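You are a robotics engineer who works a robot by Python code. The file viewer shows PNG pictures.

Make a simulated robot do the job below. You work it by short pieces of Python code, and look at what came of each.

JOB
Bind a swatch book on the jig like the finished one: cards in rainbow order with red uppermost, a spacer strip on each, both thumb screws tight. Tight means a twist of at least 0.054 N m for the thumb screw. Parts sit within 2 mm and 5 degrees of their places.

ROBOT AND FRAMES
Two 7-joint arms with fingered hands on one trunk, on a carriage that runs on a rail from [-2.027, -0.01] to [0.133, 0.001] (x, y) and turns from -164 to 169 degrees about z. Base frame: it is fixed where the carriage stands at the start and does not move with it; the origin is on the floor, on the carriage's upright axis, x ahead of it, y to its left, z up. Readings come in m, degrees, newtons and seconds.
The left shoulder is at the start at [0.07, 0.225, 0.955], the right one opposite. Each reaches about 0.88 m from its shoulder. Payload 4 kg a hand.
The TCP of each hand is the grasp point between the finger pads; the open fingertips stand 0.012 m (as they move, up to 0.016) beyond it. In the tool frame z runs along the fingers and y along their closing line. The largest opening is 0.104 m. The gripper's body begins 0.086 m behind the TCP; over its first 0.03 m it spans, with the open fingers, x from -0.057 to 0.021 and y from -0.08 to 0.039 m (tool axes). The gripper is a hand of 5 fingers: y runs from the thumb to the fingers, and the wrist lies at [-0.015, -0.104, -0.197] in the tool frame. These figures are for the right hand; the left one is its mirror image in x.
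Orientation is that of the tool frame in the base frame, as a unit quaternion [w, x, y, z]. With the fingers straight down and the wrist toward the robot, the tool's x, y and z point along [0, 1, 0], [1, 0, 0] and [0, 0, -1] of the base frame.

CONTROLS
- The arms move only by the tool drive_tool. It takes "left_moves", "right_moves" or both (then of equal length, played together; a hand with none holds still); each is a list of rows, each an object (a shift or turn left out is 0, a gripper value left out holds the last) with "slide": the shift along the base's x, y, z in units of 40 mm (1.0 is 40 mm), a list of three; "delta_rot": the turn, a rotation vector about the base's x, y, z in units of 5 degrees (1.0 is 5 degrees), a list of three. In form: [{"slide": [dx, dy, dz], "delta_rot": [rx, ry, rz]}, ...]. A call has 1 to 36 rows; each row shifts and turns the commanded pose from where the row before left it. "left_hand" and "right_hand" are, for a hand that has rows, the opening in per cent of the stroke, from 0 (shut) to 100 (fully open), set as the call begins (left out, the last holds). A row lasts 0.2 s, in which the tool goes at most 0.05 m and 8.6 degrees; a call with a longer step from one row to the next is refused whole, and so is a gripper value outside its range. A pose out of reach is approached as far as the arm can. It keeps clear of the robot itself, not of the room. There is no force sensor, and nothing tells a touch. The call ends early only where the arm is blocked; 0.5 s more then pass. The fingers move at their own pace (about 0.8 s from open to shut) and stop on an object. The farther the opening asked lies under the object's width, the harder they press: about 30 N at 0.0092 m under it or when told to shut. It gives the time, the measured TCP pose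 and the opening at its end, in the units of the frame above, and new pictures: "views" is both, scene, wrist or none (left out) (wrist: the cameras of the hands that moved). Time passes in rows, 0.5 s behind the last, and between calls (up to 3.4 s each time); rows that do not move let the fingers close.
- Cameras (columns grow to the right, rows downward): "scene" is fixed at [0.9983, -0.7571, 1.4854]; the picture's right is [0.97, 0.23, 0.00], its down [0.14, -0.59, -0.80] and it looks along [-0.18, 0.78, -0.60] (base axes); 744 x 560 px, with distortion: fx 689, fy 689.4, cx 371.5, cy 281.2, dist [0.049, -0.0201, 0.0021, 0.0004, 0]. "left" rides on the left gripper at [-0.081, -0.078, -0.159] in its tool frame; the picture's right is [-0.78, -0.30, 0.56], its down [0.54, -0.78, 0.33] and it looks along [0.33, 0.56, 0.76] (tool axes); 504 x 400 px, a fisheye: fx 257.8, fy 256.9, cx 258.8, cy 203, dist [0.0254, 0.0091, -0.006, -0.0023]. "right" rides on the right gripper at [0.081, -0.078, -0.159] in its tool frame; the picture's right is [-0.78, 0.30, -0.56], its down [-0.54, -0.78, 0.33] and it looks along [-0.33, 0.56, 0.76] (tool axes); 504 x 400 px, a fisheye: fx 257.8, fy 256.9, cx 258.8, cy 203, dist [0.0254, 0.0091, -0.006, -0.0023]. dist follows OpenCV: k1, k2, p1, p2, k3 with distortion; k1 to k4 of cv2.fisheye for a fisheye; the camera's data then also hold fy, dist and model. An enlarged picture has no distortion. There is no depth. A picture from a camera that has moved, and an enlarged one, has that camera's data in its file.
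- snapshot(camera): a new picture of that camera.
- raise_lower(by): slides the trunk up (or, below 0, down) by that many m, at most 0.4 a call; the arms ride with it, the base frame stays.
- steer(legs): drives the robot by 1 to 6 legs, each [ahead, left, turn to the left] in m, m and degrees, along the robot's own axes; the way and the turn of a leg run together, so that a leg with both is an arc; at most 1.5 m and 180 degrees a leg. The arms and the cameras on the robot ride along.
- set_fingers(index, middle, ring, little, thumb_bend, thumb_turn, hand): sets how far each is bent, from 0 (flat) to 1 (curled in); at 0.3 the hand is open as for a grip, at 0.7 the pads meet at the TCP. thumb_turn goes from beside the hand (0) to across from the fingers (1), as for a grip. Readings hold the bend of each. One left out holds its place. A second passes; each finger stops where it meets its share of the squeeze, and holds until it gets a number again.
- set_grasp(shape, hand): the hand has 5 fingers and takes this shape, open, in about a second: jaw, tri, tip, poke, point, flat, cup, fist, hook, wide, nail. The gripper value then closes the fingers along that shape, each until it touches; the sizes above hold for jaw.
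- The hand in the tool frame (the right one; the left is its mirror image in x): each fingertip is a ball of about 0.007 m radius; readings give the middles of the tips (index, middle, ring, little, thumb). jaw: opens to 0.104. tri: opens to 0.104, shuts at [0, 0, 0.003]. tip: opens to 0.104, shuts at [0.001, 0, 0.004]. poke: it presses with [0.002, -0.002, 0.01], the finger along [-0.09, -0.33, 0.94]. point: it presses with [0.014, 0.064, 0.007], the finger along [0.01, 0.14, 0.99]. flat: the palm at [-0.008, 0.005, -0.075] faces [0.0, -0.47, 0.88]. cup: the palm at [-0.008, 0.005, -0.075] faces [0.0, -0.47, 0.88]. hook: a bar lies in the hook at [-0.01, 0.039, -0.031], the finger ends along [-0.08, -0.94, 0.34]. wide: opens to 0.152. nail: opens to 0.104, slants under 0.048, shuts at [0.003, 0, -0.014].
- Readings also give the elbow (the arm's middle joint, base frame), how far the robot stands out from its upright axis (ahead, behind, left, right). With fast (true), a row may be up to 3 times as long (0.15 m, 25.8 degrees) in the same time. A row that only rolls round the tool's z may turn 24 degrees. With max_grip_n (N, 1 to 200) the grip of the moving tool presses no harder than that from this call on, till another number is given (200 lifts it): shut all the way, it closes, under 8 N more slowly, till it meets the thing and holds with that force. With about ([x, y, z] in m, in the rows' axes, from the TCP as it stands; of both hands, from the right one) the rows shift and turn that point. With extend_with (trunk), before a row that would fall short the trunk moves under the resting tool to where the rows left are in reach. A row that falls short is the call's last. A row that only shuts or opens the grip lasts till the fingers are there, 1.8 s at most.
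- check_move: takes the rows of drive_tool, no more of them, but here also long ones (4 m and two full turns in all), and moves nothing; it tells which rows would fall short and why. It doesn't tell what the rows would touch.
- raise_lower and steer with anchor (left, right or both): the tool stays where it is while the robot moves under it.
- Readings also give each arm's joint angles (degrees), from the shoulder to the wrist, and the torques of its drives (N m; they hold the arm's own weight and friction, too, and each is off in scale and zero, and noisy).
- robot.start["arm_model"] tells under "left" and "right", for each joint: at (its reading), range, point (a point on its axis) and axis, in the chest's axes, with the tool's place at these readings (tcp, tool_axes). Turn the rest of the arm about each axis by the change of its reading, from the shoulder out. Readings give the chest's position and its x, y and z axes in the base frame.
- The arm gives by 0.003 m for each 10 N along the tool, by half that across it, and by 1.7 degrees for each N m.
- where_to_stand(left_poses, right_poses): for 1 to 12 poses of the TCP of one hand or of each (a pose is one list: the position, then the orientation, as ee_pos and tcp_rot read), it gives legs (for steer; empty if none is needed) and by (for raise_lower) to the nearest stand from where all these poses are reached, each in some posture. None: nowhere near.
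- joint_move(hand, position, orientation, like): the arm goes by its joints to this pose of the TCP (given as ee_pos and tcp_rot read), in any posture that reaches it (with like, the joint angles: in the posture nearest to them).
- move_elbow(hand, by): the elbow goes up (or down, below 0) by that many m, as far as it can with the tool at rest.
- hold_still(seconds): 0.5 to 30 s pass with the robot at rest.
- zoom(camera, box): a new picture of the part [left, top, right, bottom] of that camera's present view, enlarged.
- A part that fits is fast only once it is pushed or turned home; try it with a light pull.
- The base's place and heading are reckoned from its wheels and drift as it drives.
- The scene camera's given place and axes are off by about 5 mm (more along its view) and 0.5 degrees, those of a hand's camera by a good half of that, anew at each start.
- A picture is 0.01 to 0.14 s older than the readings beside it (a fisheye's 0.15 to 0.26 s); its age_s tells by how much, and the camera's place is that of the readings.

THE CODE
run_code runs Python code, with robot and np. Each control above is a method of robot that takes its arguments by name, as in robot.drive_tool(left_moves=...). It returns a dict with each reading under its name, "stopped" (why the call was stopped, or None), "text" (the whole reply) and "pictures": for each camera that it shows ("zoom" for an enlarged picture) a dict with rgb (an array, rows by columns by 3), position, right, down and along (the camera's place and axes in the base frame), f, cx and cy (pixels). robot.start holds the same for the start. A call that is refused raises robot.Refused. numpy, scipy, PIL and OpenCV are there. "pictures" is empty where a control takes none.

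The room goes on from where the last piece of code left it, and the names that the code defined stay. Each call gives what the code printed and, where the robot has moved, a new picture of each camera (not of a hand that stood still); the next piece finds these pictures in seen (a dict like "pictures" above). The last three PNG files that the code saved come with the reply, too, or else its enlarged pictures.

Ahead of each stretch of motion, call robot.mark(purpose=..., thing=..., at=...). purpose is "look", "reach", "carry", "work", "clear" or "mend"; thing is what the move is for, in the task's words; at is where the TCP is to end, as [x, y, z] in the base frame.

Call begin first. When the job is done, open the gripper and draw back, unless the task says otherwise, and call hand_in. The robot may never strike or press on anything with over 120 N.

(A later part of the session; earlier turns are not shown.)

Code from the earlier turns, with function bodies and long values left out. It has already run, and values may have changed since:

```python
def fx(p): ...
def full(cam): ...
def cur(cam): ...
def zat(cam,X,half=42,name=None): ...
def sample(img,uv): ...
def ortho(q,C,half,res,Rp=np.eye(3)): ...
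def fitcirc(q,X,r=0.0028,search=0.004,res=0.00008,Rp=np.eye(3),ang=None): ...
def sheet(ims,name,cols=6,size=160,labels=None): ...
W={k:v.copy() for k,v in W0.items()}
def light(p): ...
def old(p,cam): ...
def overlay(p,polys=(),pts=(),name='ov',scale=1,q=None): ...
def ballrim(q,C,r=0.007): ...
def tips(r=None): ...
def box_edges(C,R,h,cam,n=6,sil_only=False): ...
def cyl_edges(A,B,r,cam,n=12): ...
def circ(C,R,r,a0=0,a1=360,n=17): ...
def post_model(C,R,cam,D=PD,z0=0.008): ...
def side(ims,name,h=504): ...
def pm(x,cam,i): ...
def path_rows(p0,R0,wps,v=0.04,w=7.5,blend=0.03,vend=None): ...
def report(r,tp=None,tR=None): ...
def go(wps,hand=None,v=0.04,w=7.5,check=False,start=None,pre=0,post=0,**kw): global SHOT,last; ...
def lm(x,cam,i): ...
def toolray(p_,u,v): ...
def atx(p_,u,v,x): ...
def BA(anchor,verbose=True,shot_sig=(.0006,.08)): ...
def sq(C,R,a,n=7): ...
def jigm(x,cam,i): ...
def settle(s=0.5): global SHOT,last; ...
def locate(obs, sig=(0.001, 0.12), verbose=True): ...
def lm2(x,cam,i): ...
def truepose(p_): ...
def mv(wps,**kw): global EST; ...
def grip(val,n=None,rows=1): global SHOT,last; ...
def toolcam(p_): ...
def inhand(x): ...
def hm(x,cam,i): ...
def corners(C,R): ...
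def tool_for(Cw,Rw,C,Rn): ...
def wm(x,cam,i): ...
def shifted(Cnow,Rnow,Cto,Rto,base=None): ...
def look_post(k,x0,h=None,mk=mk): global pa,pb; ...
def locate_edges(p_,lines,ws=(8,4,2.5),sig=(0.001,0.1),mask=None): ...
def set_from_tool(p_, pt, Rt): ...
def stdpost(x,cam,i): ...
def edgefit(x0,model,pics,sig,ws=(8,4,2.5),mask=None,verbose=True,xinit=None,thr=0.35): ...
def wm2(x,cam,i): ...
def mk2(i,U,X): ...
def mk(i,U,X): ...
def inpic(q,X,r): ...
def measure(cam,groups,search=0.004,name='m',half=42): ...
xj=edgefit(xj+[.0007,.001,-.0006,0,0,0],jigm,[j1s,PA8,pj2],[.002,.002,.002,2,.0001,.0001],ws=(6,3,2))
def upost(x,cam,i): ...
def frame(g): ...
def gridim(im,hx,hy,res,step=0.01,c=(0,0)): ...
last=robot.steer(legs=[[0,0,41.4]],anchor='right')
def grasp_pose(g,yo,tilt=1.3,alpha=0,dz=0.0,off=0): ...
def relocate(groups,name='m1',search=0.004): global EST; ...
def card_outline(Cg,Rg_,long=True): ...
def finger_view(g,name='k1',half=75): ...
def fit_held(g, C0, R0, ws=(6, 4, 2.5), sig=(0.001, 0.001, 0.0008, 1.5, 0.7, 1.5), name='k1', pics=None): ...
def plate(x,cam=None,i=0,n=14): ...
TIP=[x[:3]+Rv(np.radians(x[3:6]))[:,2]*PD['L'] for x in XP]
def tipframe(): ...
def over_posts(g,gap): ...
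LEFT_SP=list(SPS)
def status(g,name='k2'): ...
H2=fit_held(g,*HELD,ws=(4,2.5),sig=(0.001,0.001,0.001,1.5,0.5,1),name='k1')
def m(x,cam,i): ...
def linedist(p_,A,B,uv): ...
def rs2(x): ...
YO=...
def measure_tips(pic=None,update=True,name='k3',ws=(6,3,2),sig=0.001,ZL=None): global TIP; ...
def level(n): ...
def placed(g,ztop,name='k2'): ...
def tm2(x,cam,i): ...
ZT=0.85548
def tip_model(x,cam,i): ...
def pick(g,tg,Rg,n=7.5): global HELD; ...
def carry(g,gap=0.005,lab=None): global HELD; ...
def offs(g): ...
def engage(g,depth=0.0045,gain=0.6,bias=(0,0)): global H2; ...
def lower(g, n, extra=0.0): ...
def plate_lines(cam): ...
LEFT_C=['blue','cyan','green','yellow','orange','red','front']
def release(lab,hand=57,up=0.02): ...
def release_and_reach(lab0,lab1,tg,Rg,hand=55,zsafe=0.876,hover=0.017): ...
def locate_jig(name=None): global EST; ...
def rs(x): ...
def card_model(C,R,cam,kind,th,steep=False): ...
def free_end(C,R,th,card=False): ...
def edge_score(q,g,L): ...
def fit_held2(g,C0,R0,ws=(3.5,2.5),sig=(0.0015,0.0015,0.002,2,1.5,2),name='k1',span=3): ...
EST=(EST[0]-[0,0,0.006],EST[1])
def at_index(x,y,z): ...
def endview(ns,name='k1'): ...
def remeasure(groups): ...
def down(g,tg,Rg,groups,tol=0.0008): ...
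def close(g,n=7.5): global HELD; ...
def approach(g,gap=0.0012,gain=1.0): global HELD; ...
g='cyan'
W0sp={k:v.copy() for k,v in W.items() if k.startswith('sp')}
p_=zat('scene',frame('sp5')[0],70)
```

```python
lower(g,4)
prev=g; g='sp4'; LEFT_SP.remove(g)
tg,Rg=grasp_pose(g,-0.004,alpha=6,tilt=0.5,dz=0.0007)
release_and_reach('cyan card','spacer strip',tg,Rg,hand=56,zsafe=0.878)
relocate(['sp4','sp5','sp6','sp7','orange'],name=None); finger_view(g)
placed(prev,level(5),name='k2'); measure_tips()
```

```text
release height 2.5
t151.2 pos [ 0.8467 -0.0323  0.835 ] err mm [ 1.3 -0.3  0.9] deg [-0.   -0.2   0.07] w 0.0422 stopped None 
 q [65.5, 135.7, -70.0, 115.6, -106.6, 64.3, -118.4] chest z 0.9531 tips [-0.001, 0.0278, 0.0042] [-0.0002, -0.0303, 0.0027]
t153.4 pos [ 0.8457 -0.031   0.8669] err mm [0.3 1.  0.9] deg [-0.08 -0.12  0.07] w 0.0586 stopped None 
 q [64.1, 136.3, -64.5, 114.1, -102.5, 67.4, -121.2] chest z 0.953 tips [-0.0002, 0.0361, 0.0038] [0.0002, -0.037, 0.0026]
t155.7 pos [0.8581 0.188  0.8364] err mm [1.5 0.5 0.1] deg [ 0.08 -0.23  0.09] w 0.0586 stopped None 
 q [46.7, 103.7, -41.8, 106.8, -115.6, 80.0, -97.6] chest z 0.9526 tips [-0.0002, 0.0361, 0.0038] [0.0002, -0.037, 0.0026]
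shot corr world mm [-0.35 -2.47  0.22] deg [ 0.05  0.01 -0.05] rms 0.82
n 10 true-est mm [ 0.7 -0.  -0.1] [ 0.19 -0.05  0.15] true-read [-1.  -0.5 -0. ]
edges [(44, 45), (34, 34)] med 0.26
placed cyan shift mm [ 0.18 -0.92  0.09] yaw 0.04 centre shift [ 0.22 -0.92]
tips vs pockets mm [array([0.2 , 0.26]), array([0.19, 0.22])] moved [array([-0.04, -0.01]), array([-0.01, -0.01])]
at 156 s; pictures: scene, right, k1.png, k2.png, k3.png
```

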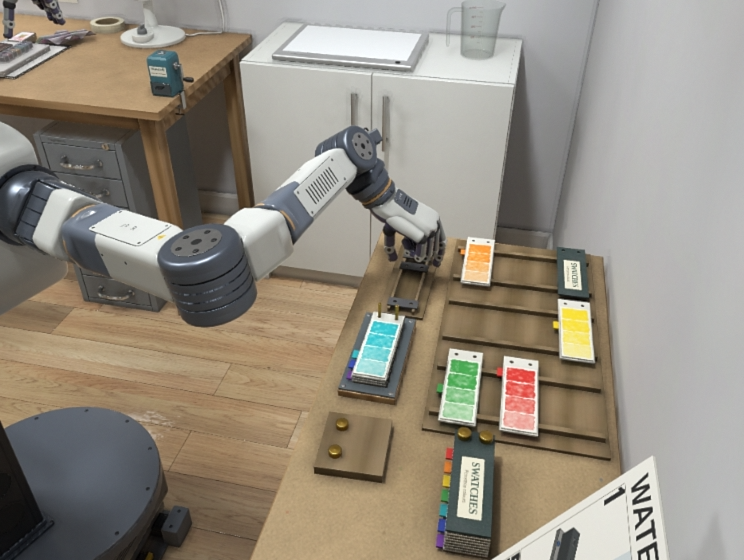

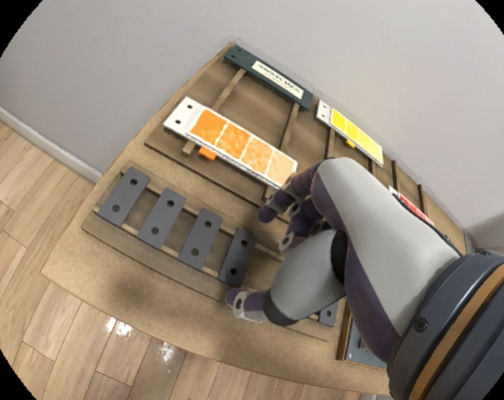

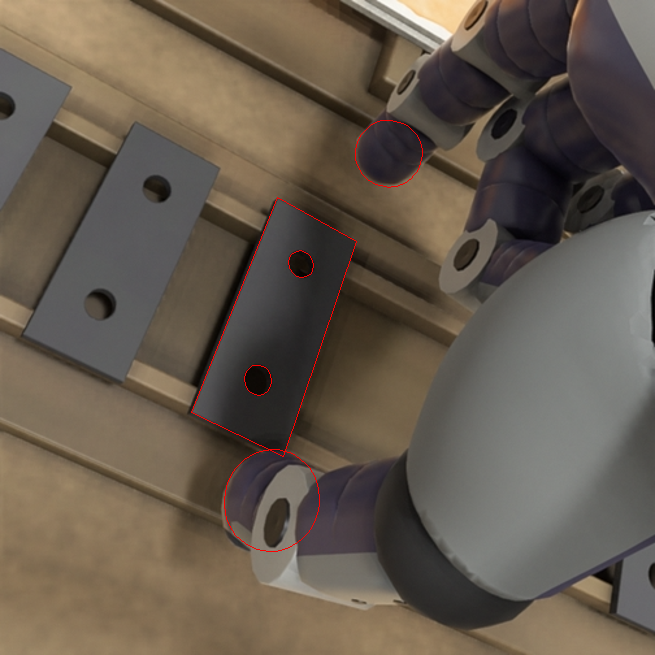

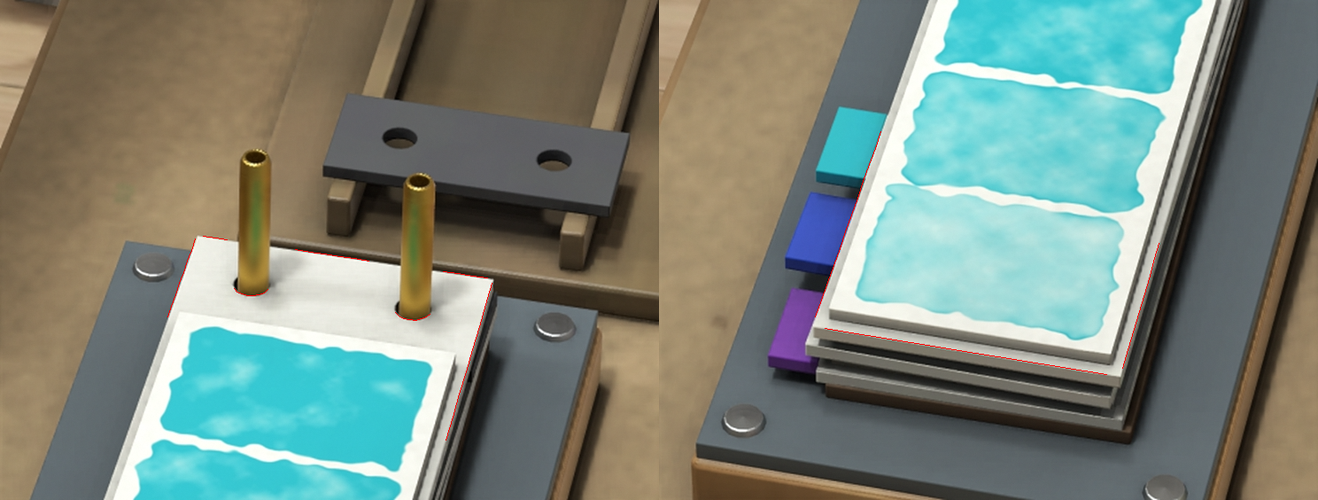

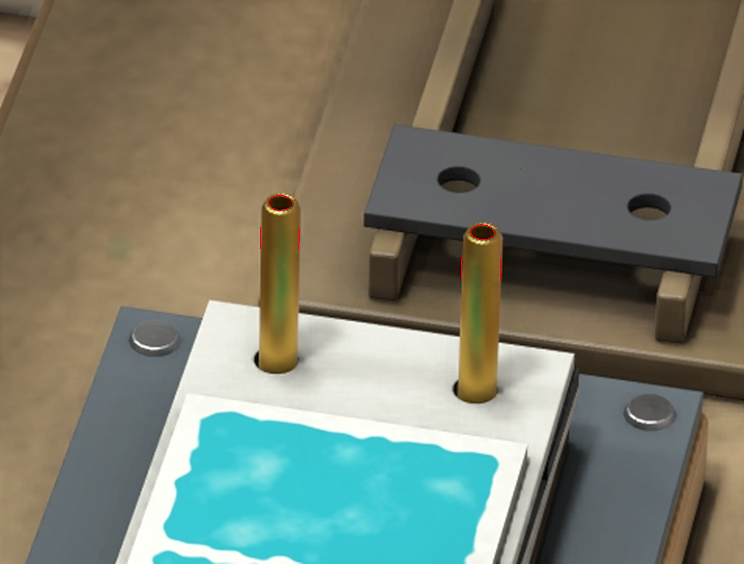

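```python
remeasure(['sp1'])
down(g,tg,Rg,['sp4','sp5','sp6','sp7','orange']); finger_view(g)
```

```text
sp1 moved [[0.13, 0.07], [0.15, 0.38]]
t157.4 pos [0.8576 0.1862 0.8203] err mm [ 1.  -1.3  1. ] deg [-0.41 -0.39  0.08] w 0.0586 stopped None 
 q [45.8, 104.0, -43.9, 107.6, -116.7, 78.1, -95.8] chest z 0.9526 tips [-0.0002, 0.0361, 0.0038] [0.0002, -0.037, 0.0026]
shot corr world mm [ 0.22 -1.54 -0.46] deg [0.05 0.14 0.02] rms 0.76
n 10 true-est mm [-0.2 -0.9  0.6] [-0.24 -0.19  0.16] true-read [-1.2  0.4 -0.4]
balls in part frame mm [array([35.8, -4.8,  1.2]), array([-36.2,  -5. ,   1.3])]
at 158 s; pictures: scene, right, k1.png
```

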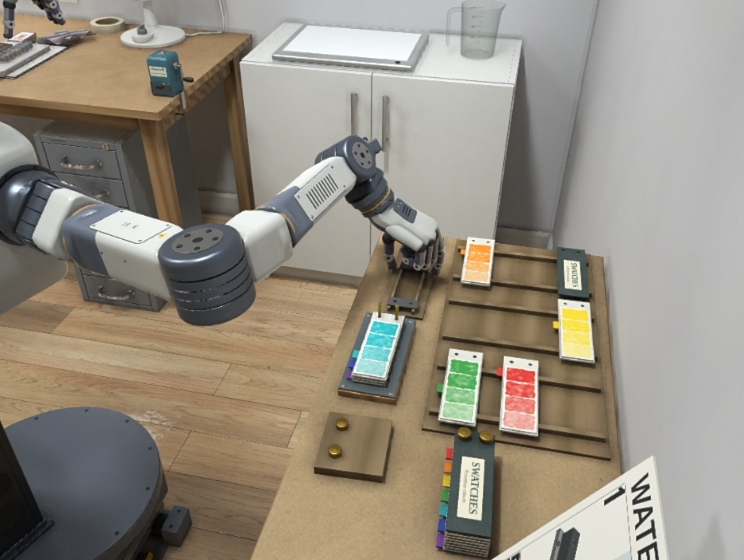

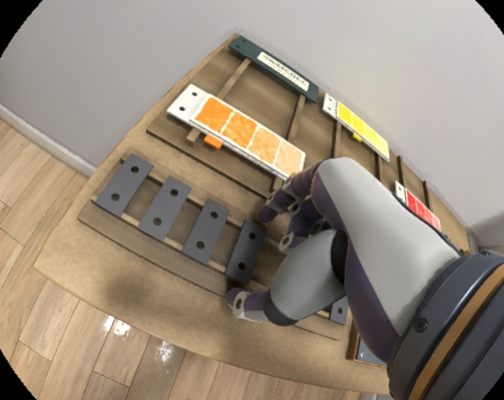

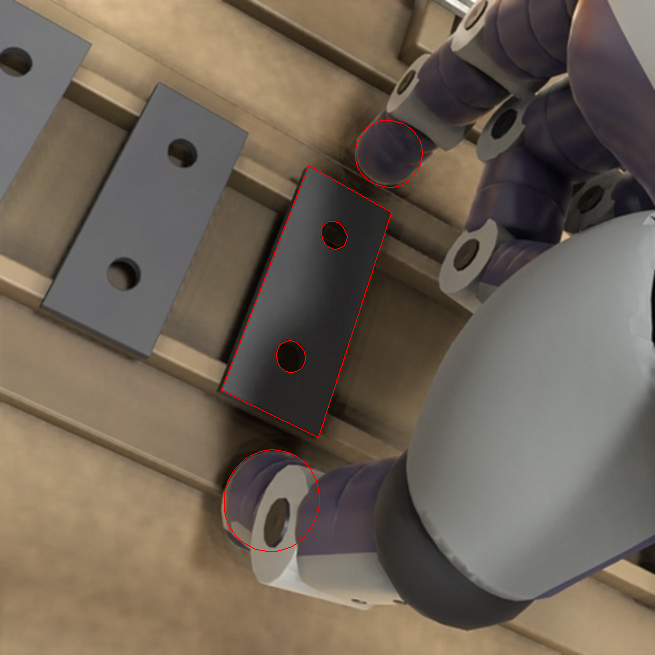

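```python
close(g); carry(g,gap=0.0055,lab='spacer strip')
```

```text
t159.2 pos [0.8575 0.1863 0.8198] err mm [ 1.1 -0.3 -0.2] deg [-0.17 -0.2  -0.08] w 0.0433 stopped None 
 q [45.7, 104.0, -44.0, 107.6, -116.7, 78.0, -95.7] chest z 0.9526 tips [0.0001, 0.0281, 0.0043] [0.0004, -0.0306, 0.0026]
t161.7 pos [0.8448 0.0264 0.8667] err mm [ 0.3  0.6 -0.1] deg [-0.09  0.04 -0.32] w 0.0429 stopped None 
 q [62.9, 131.3, -61.8, 114.9, -102.6, 66.3, -112.7] chest z 0.9553 tips [0.0008, 0.0273, 0.0041] [-0.0006, -0.0304, 0.0034]
n 2 refine [ 0.01  0.08 -0.05] [0.01 0.   0.03] true-est mm [-1.   0.4  0. ] [-0.17  0.31 -0.36] true-read [-1.3 -0.2  0.1]
edges [(69, 70), (33, 38)] med 0.28
held: pitch seen 26.17 shift mm [-0.98 -0.17  0.08] deg [ 0.39 -1.4   0.23]
hole bottom - tip mm [-1.9   0.28  5.36] [-1.89  0.21  5.85] tilt [ 0.23 -1.09 -0.13]
at 162 s; pictures: scene, right, k1.png, k2.png
```

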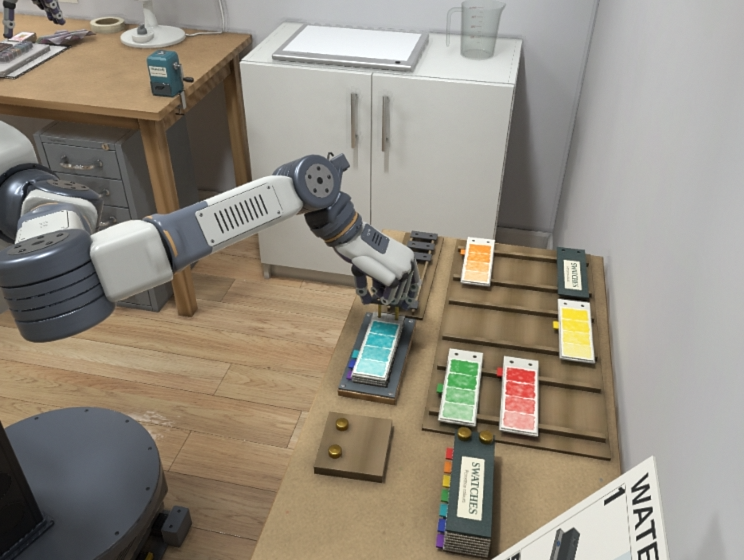

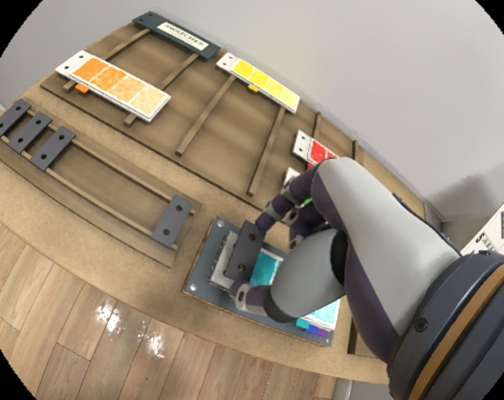

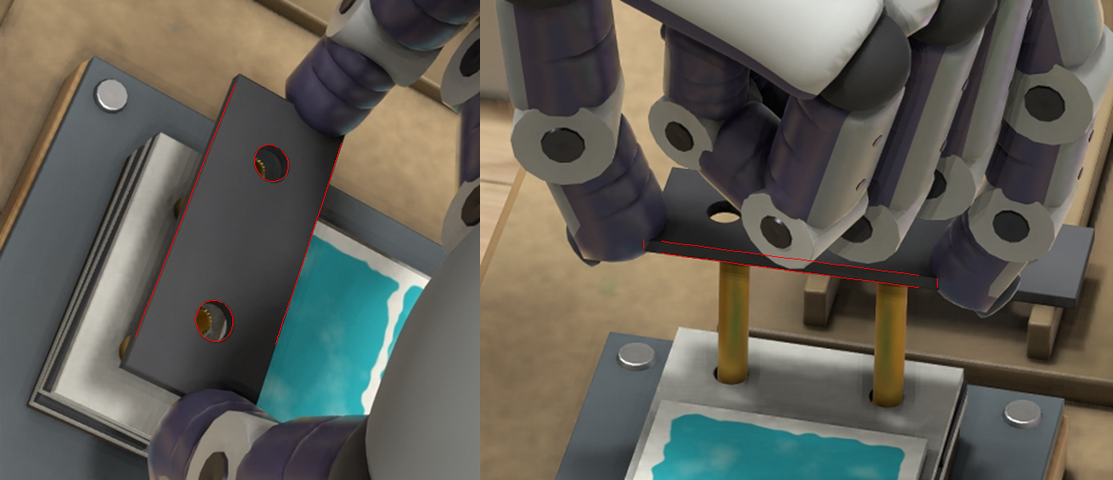

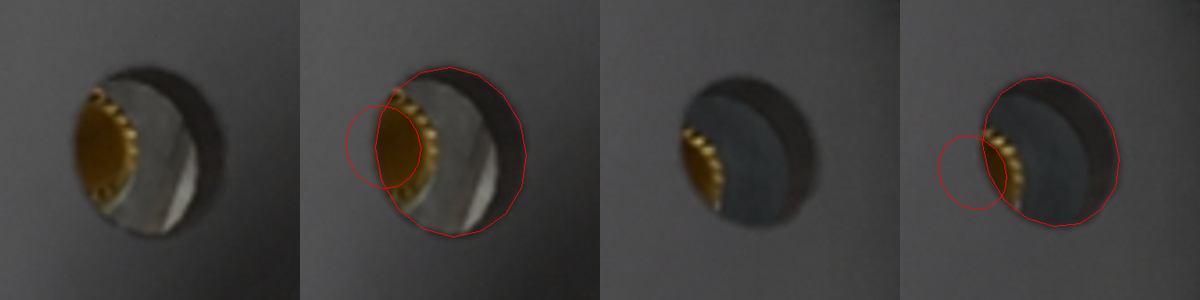

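```python
approach(g,gain=0.9)
```

```text
t162.9 pos [0.8481 0.0259 0.863 ] err mm [ 2.7 -0.1  0.5] deg [ 0.14 -0.39  0.05] w 0.0429 stopped None 
 q [62.7, 130.8, -62.3, 114.1, -102.2, 66.1, -113.5] chest z 0.9553 tips [0.0008, 0.0273, 0.0041] [-0.0006, -0.0304, 0.0034]
n 2 refine [-0.01  0.07 -0.07] [ 0.   -0.    0.02] true-est mm [ 0.3 -0.2 -0.2] [ 0.16 -0.4   0.14] true-read [-2.4 -0.  -0.9]
edges [(69, 70), (32, 38)] med 0.23
held: pitch seen 25.94 shift mm [ 0.03  0.06 -0.05] deg [0.37 0.01 0.01]
hole bottom - tip mm [ 0.13 -0.14  0.92] [ 0.15 -0.08  1.1 ] tilt [ 0.53 -0.39  0.15]
at 163 s; pictures: scene, right, k1.png, k2.png
```

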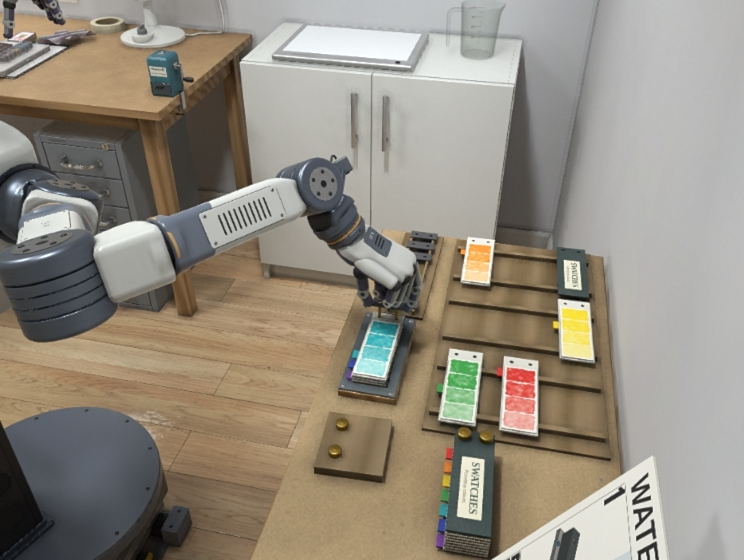

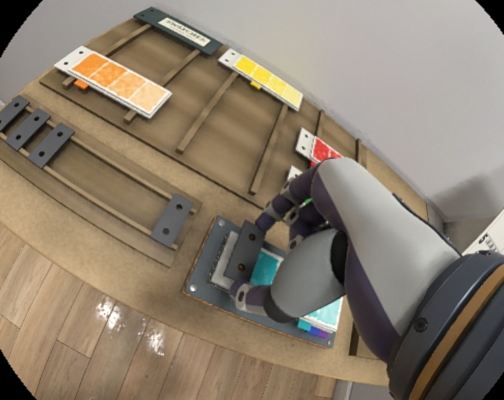

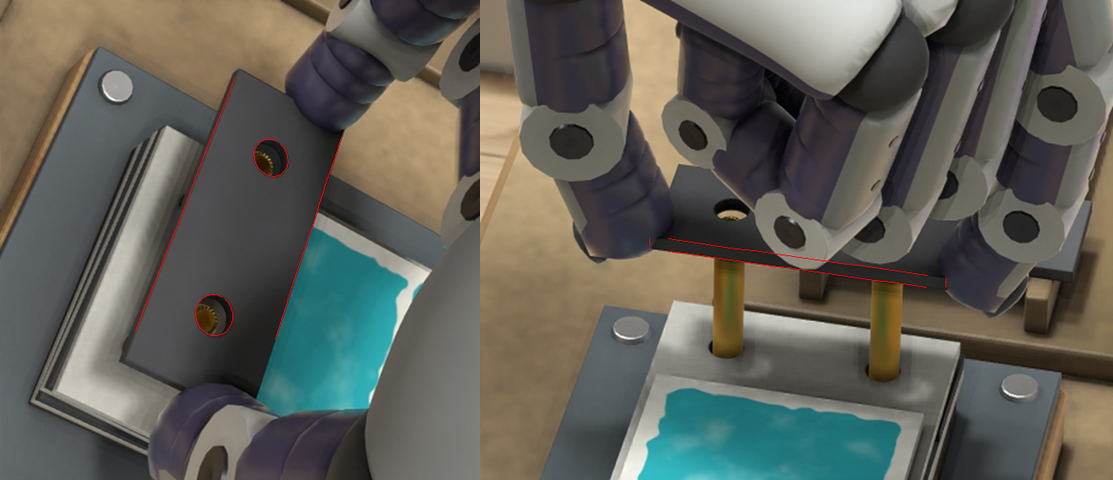

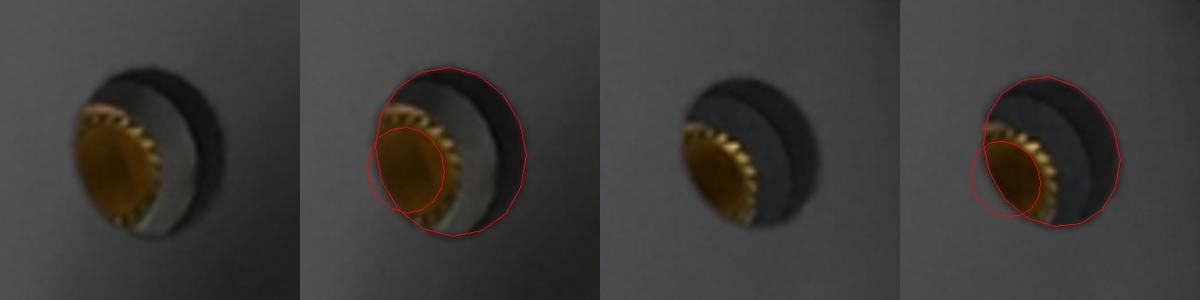

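```python
engage(g,depth=0.0045,gain=0.5)
```

```text
t165.1 pos [0.8466 0.0275 0.8564] err mm [ 1.   1.7 -0.4] deg [ 0.06 -0.07 -0.1 ] w 0.0283 stopped None 
 q [63.5, 130.4, -63.3, 114.4, -103.1, 66.1, -113.0] chest z 0.9546 tips [0.0012, 0.0152, 0.0031] [0.0017, -0.019, 0.0016]
n 2 refine [ 0.07  0.16 -0.09] [ 0.01 -0.   -0.02] true-est mm [-0.1  0.8 -0. ] [-0.15  0.06 -0.01] true-read [-1.2 -1.   0.7]
edges [(34, 70), (11, 38)] med 0.66
held: pitch seen 32.54 shift mm [ 0.5   0.34 -0.34] deg [-0.99 -2.01  3.17]
hole bottom - tip mm [-0.06  0.71 -4.63] [-0.04  0.77 -4.48] tilt [ 0.39 -0.32  0.14]
at 166 s; pictures: scene, right, k1.png, k2.png
```

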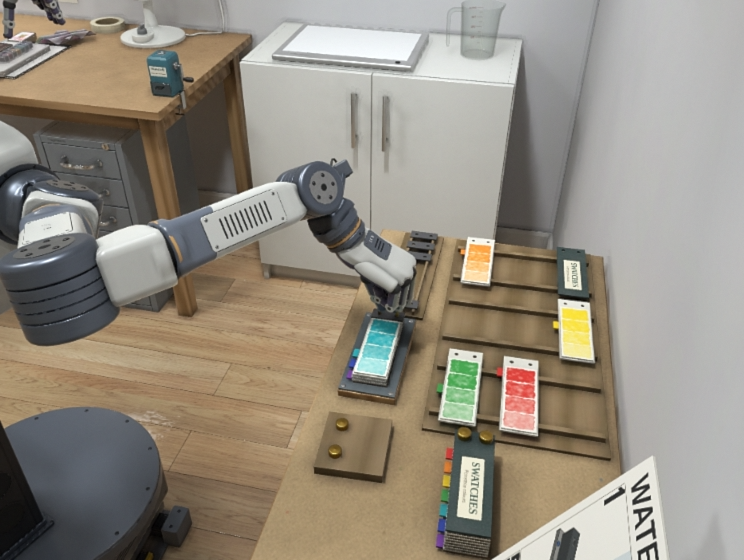

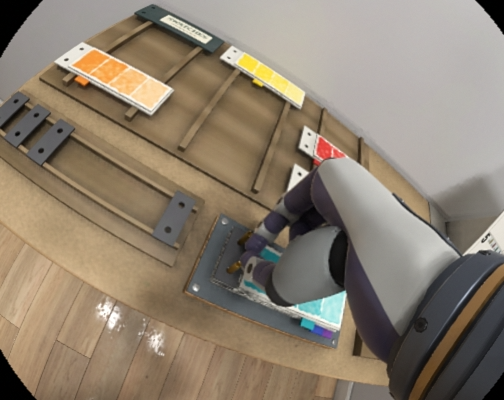

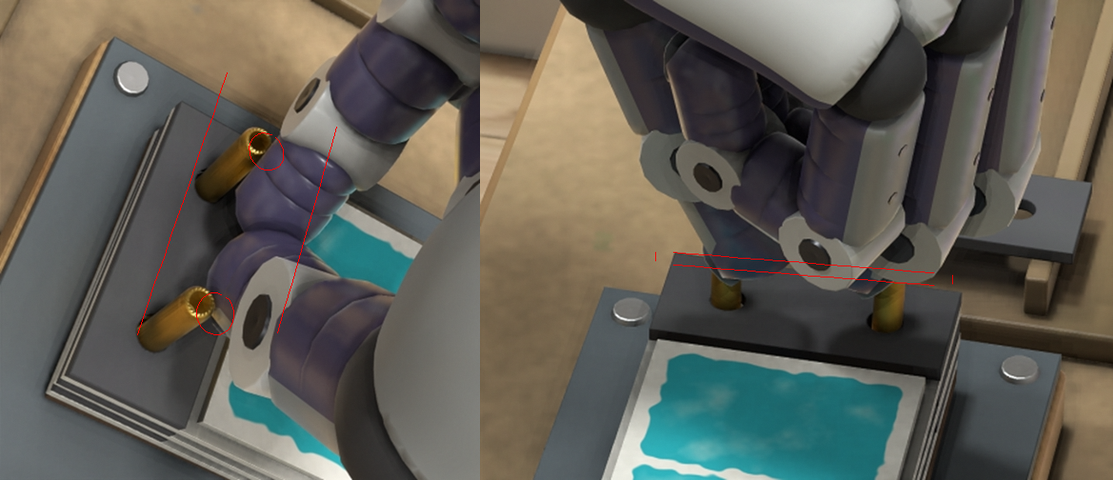

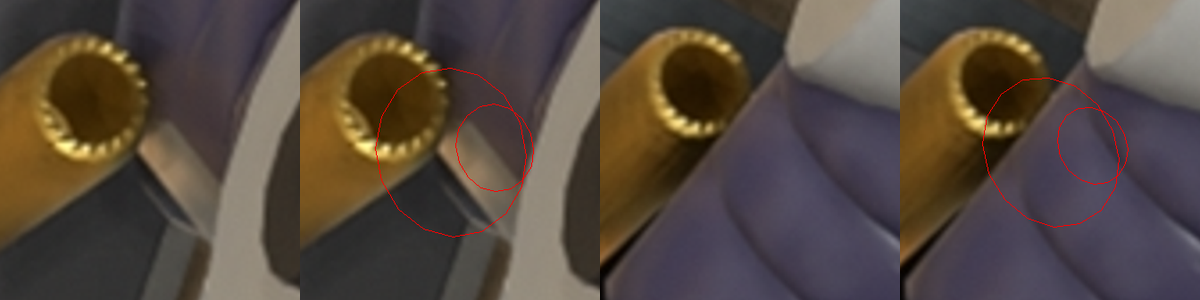

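```python
print(last['right_width'],np.round(last['right_fingertips'],4))
ps=[zat('right',np.r_[xj[:2],ZT-0.01],45),zat('scene',np.r_[xj[:2],ZT-0.012],30),zat('scene',np.r_[xj[:2],0.83]+[0,-0.11,0],30)]
side([overlay(p_,[circ(TIP[k],np.eye(3),0.002) for k in(0,1)],name=None) for p_ in ps],'k1',h=520)
q=fx(ps[0])
for k in(0,1):
    Xn,rr,s,vis=fitcirc(q,TIP[k]+[0,0.003,0],0.0015,0.003); print((Xn-TIP[k])*1e3,rr,s)
```

```text
0.0169 [[ 0.002   0.007   0.0018]
 [-0.0085 -0.0024 -0.0594]
 [-0.025  -0.0034 -0.0653]
 [-0.0351 -0.0063 -0.0711]
 [ 0.0014 -0.0105  0.001 ]]
[-0.1005  4.2433  0.    ] 0.0015724726102650608 1.9333067486786424
[0.3686 4.4234 0.    ] 0.00153857940844461 2.321615817212401
at 166 s; pictures: k1.png
```

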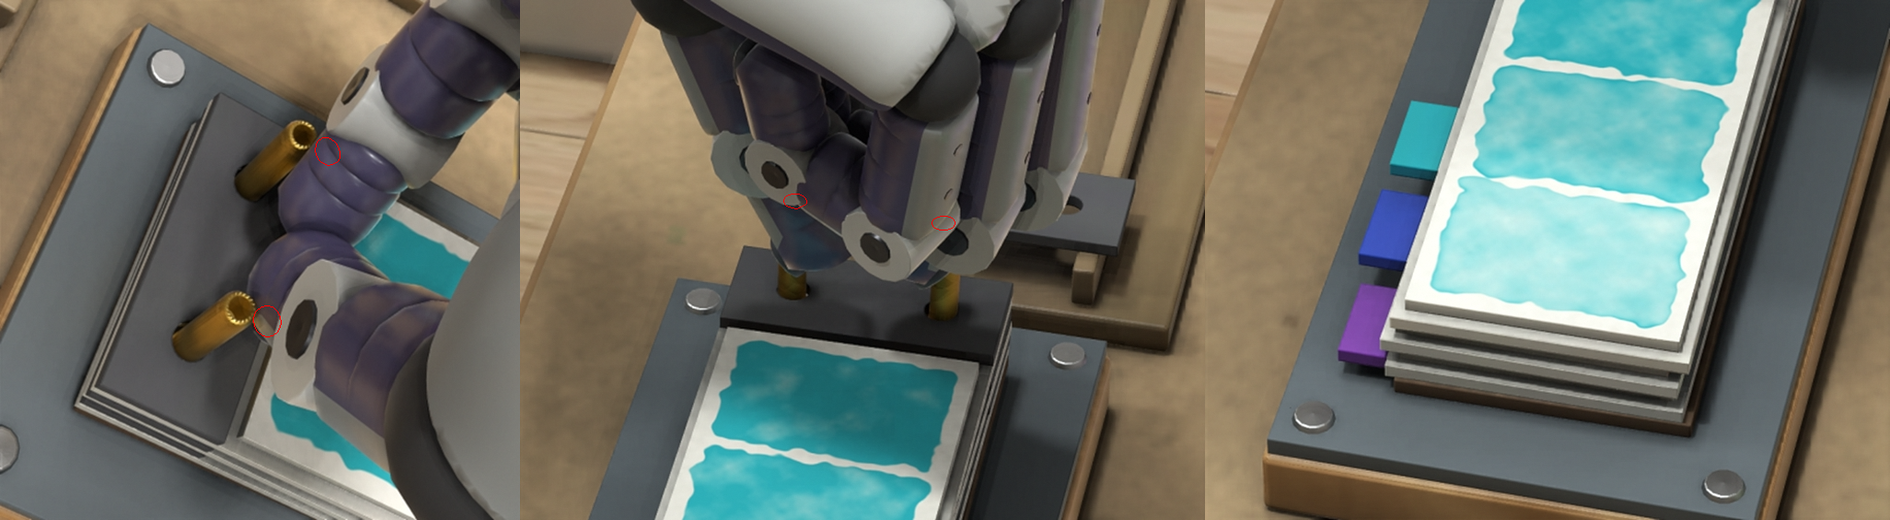

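```python
p0=EST[0].copy()
robot.mark(purpose='clear',thing='spacer strip',at=(p0+[0,-0.012,0.018]).round(4).tolist())
mv([(p0+[0,-0.007,0.001],None,0.004),(p0+[0,-0.012,0.018],None,0.012)])
prev=g; g='green'; LEFT_C.remove(g); remeasure([g])
tg,Rg=grasp_pose(g,YO[g],tilt=0.8,dz=-0.0001)
robot.mark(purpose='reach',thing='green card',at=tg.round(4).tolist())
p1=EST[0].copy(); d=tg-p1; d[2]=0; u=d/np.linalg.norm(d)
mv([(np.r_[(p1+u*0.015)[:2],0.878],None,0.02),(np.r_[(tg-u*0.02)[:2],0.872],Rg),(tg+[0,0,0.025],Rg,0.02),(tg+[0,0,0.017],Rg,0.008)],hand=56,post=1); settle()
relocate(['green','red','rivFL','rivFR','sp1'],name=None); finger_view(g)
placed(prev,level(6),name='k2'); measure_tips(update=False)
```

```text
t168.0 pos [0.8472 0.0142 0.8744] err mm [ 1.7 -0.4 -0.4] deg [ 0.2  -0.13 -0.17] w 0.0001 stopped None 
 q [63.7, 132.3, -61.2, 113.3, -100.2, 67.2, -116.4] chest z 0.9546 tips [0.0019, 0.0038, 0.0041] [-0.0002, -0.0065, 0.0029]
t170.0 pos [ 0.9703 -0.066   0.8364] err mm [ 1.3 -0.6 -0.2] deg [ 0.15 -0.01 -0.06] w 0.059 stopped None 
 q [62.6, 124.0, -70.1, 85.3, -97.7, 56.9, -140.2] chest z 0.9535 tips [0.0004, 0.0353, 0.004] [-0.0006, -0.0377, 0.0035]
shot corr world mm [ 0.13 -1.37 -0.27] deg [-0.04  0.02  0.01] rms 0.42
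n 5 true-est mm [ 0.3 -0.9  0.4] [0.2  0.34 0.04] true-read [-0.9 -0.4  0.4]
edges [(57, 57)] med 0.24
placed sp4 shift mm [ 0.22 -0.15  0.02] yaw 0.26 centre shift [ 0.22 -0.15]
tips vs pockets mm [array([-0.06,  0.33]), array([0.26, 0.64])] moved [array([-0.26,  0.07]), array([0.07, 0.42])]
at 170 s; pictures: scene, right, k1.png, k2.png, k3.png
```

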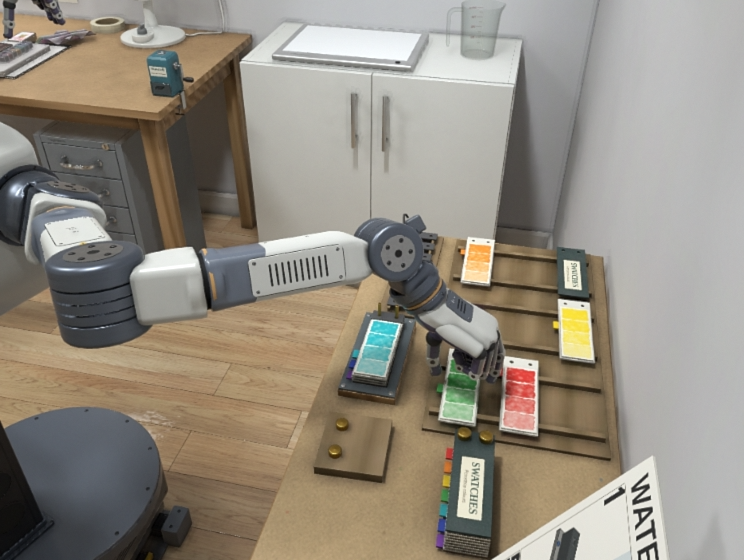

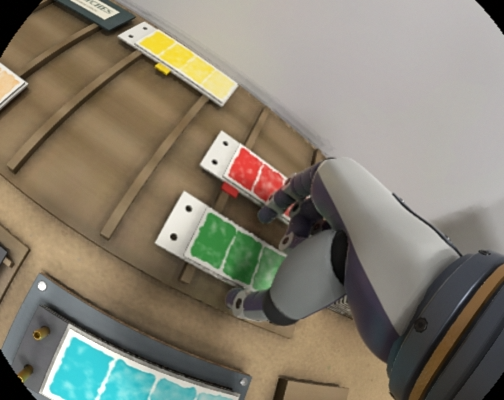

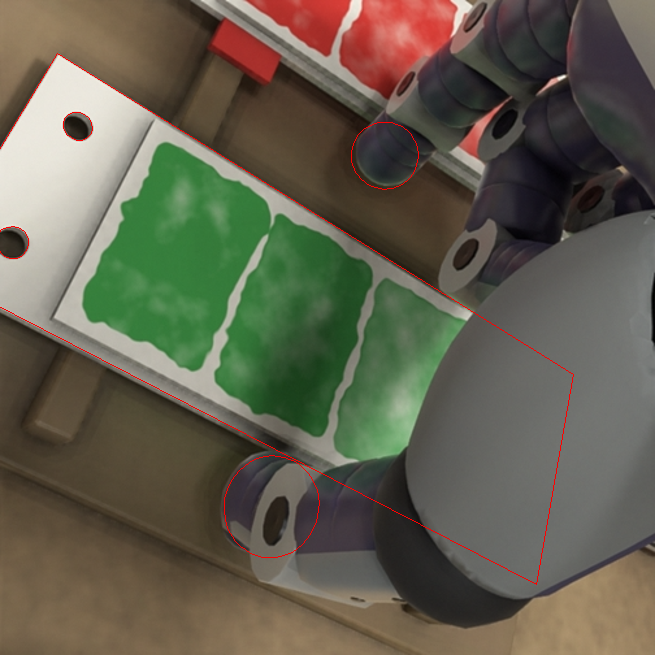

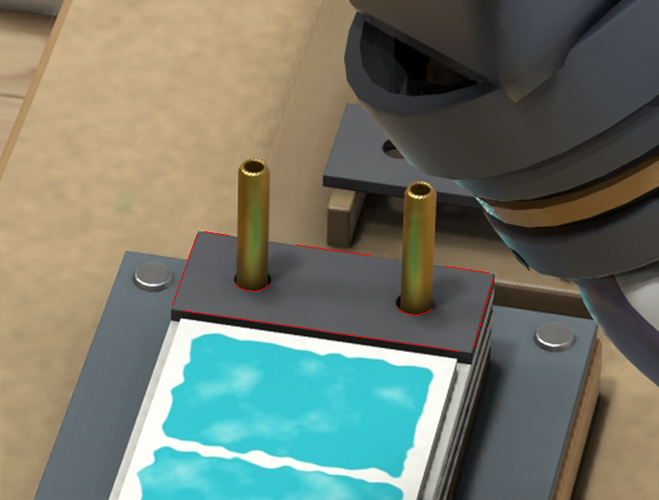

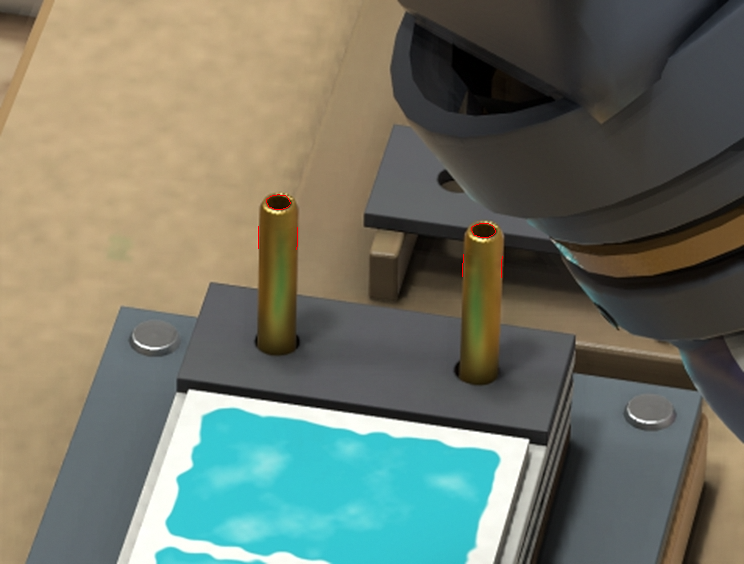

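```python
measure_tips(name=None)
down(g,tg,Rg,['green','red','rivFR','yellow'],tol=0.0006); finger_view(g)
```

```text
tips vs pockets mm [array([-0.06,  0.34]), array([0.26, 0.64])] moved [array([-0.26,  0.07]), array([0.07, 0.42])]
t171.5 pos [ 0.9716 -0.0658  0.8181] err mm [ 2.6 -0.4 -1.5] deg [-0.25 -0.42 -0.06] w 0.059 stopped None 
 q [64.1, 123.7, -73.5, 86.7, -100.5, 54.8, -137.8] chest z 0.9541 tips [0.0004, 0.0353, 0.004] [-0.0006, -0.0377, 0.0035]
shot corr world mm [ 0.88 -1.52  0.24] deg [-0.05  0.01 -0.14] rms 0.54
n 7 true-est mm [ 0.2 -0.2 -0.6] [-0.17 -0.27  0.01] true-read [-2.3  0.   0.7]
balls in part frame mm [array([ 36.2, -55.2,  -0.6]), array([-35.8, -55.2,  -0.9])]
at 172 s; pictures: scene, right, k1.png
```

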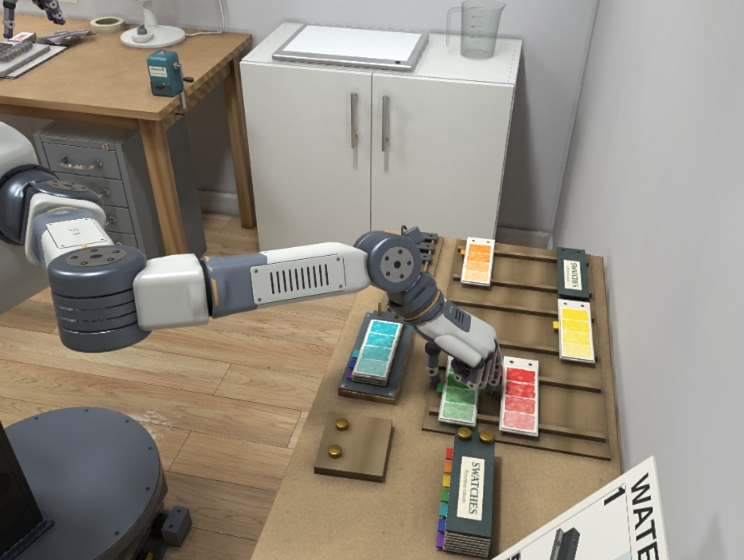

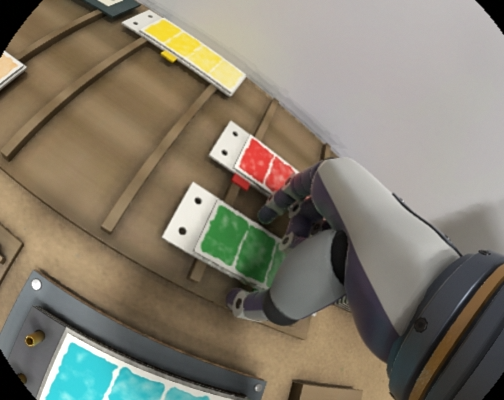

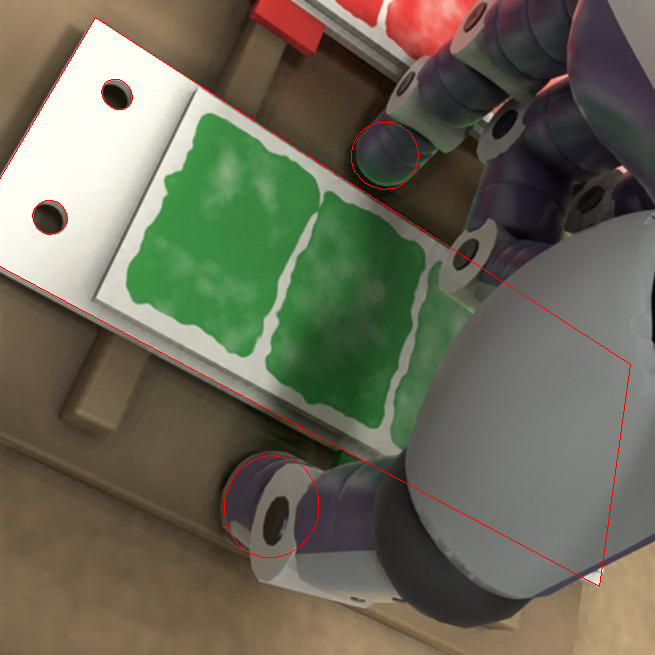

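```python
close(g); carry(g,gap=0.0055)
```

```text
t173.6 pos [ 0.9715 -0.0657  0.8184] err mm [ 2.3 -0.1 -0.7] deg [-0.08 -0.15 -0.07] w 0.0427 stopped None 
 q [64.1, 123.7, -73.5, 86.7, -100.5, 54.7, -137.8] chest z 0.9541 tips [-0.0008, 0.0262, 0.004] [-0.0003, -0.0322, 0.0028]
t176.0 pos [ 0.8458 -0.0235  0.863 ] err mm [ 0.1  0.4 -1.9] deg [ 0.09 -0.15 -0.05] w 0.0414 stopped None 
 q [63.6, 136.2, -64.8, 114.5, -102.6, 65.5, -120.6] chest z 0.9537 tips [-0.0008, 0.0262, 0.004] [-0.0003, -0.0322, 0.0028]
n 2 refine [-0.02 -0.07 -0.01] [0.   0.   0.09] true-est mm [-0.1 -0.6 -1.2] [0.21 0.03 0.  ] true-read [-0.3 -1.1  0.7]
edges [(79, 84), (36, 36), (77, 84)] med 0.37
held: pitch seen 26.7 shift mm [-0.19 -0.1   3.29] deg [ 3.54 -0.4   0.01]
hole bottom - tip mm [-0.1  -0.53  7.71] [-0.42 -0.54  7.88] tilt [ 3.75 -0.3   0.01]
at 177 s; pictures: scene, right, k1.png, k2.png
```

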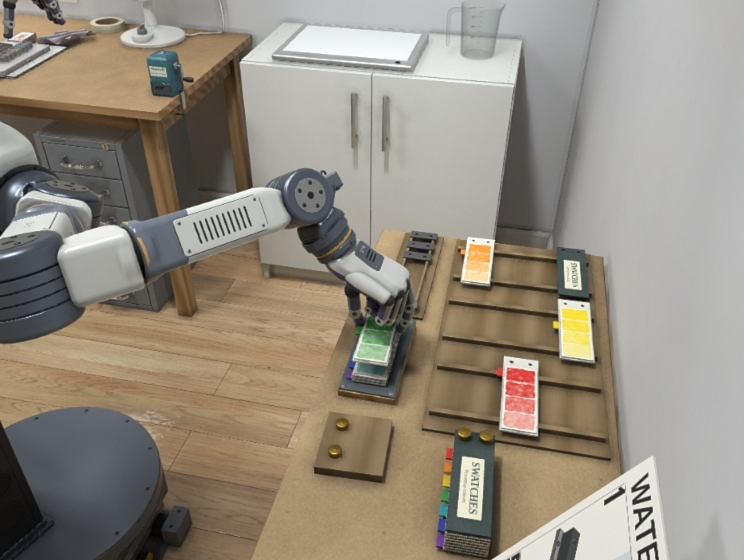

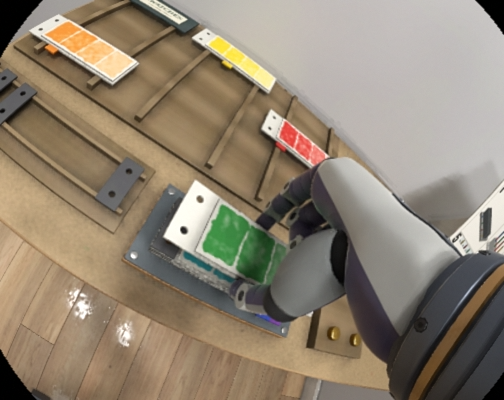

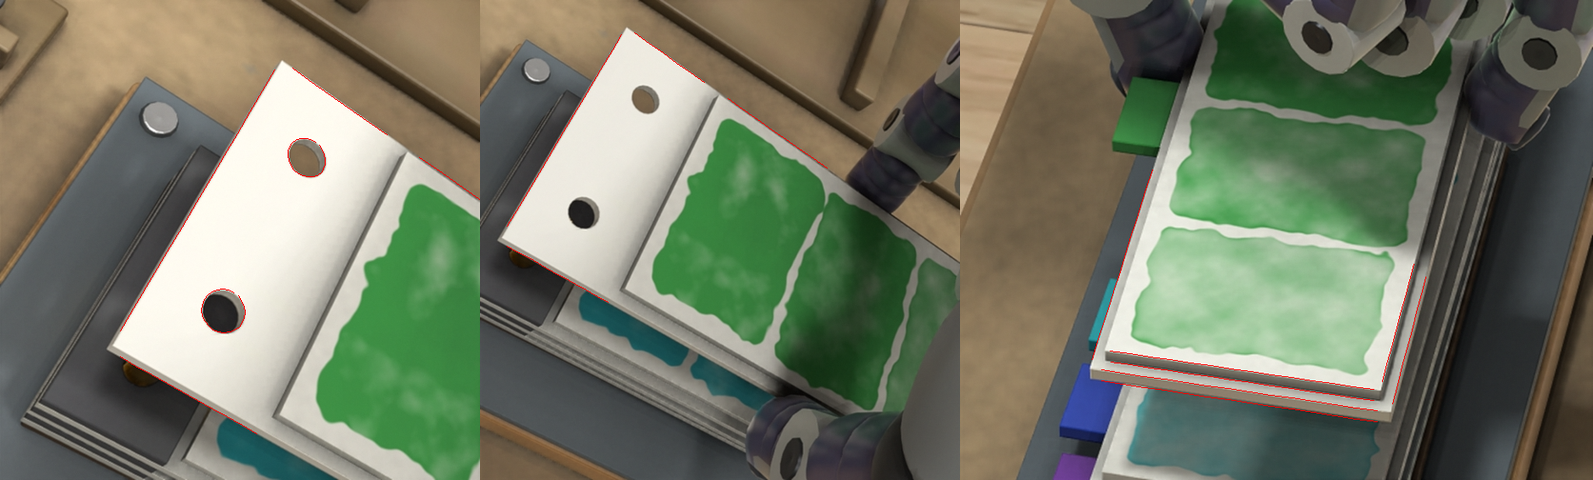

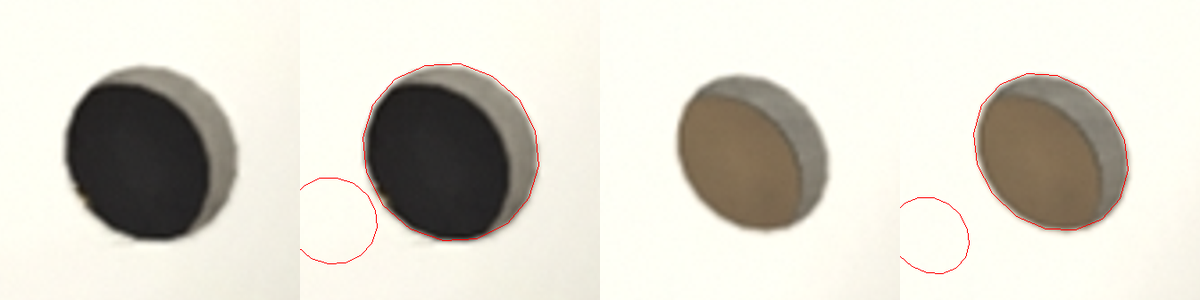

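```python
approach(g,gap=0.0015)
```

```text
t177.4 pos [ 0.8487 -0.023   0.8626] err mm [2.8 0.8 1.6] deg [ 0.15 -0.27  0.1 ] w 0.0414 stopped None 
 q [60.9, 135.0, -63.3, 114.5, -103.9, 67.7, -120.1] chest z 0.9537 tips [-0.0008, 0.0262, 0.004] [-0.0003, -0.0322, 0.0028]
n 2 refine [0.   0.01 0.01] [ 0. -0.  0.] true-est mm [0.1 1.  1. ] [ 0.09 -0.08  0.09] true-read [-1.  -0.1 -0.7]
edges [(79, 84), (36, 36), (78, 84)] med 0.31
held: pitch seen 26.1 shift mm [-0.1   0.03  0.23] deg [ 0.24  0.03 -0.04]
hole bottom - tip mm [0.06 1.07 2.85] [-0.26  1.08  2.87] tilt [ 0.33 -0.04  0.05]
at 178 s; pictures: scene, right, k1.png, k2.png
```

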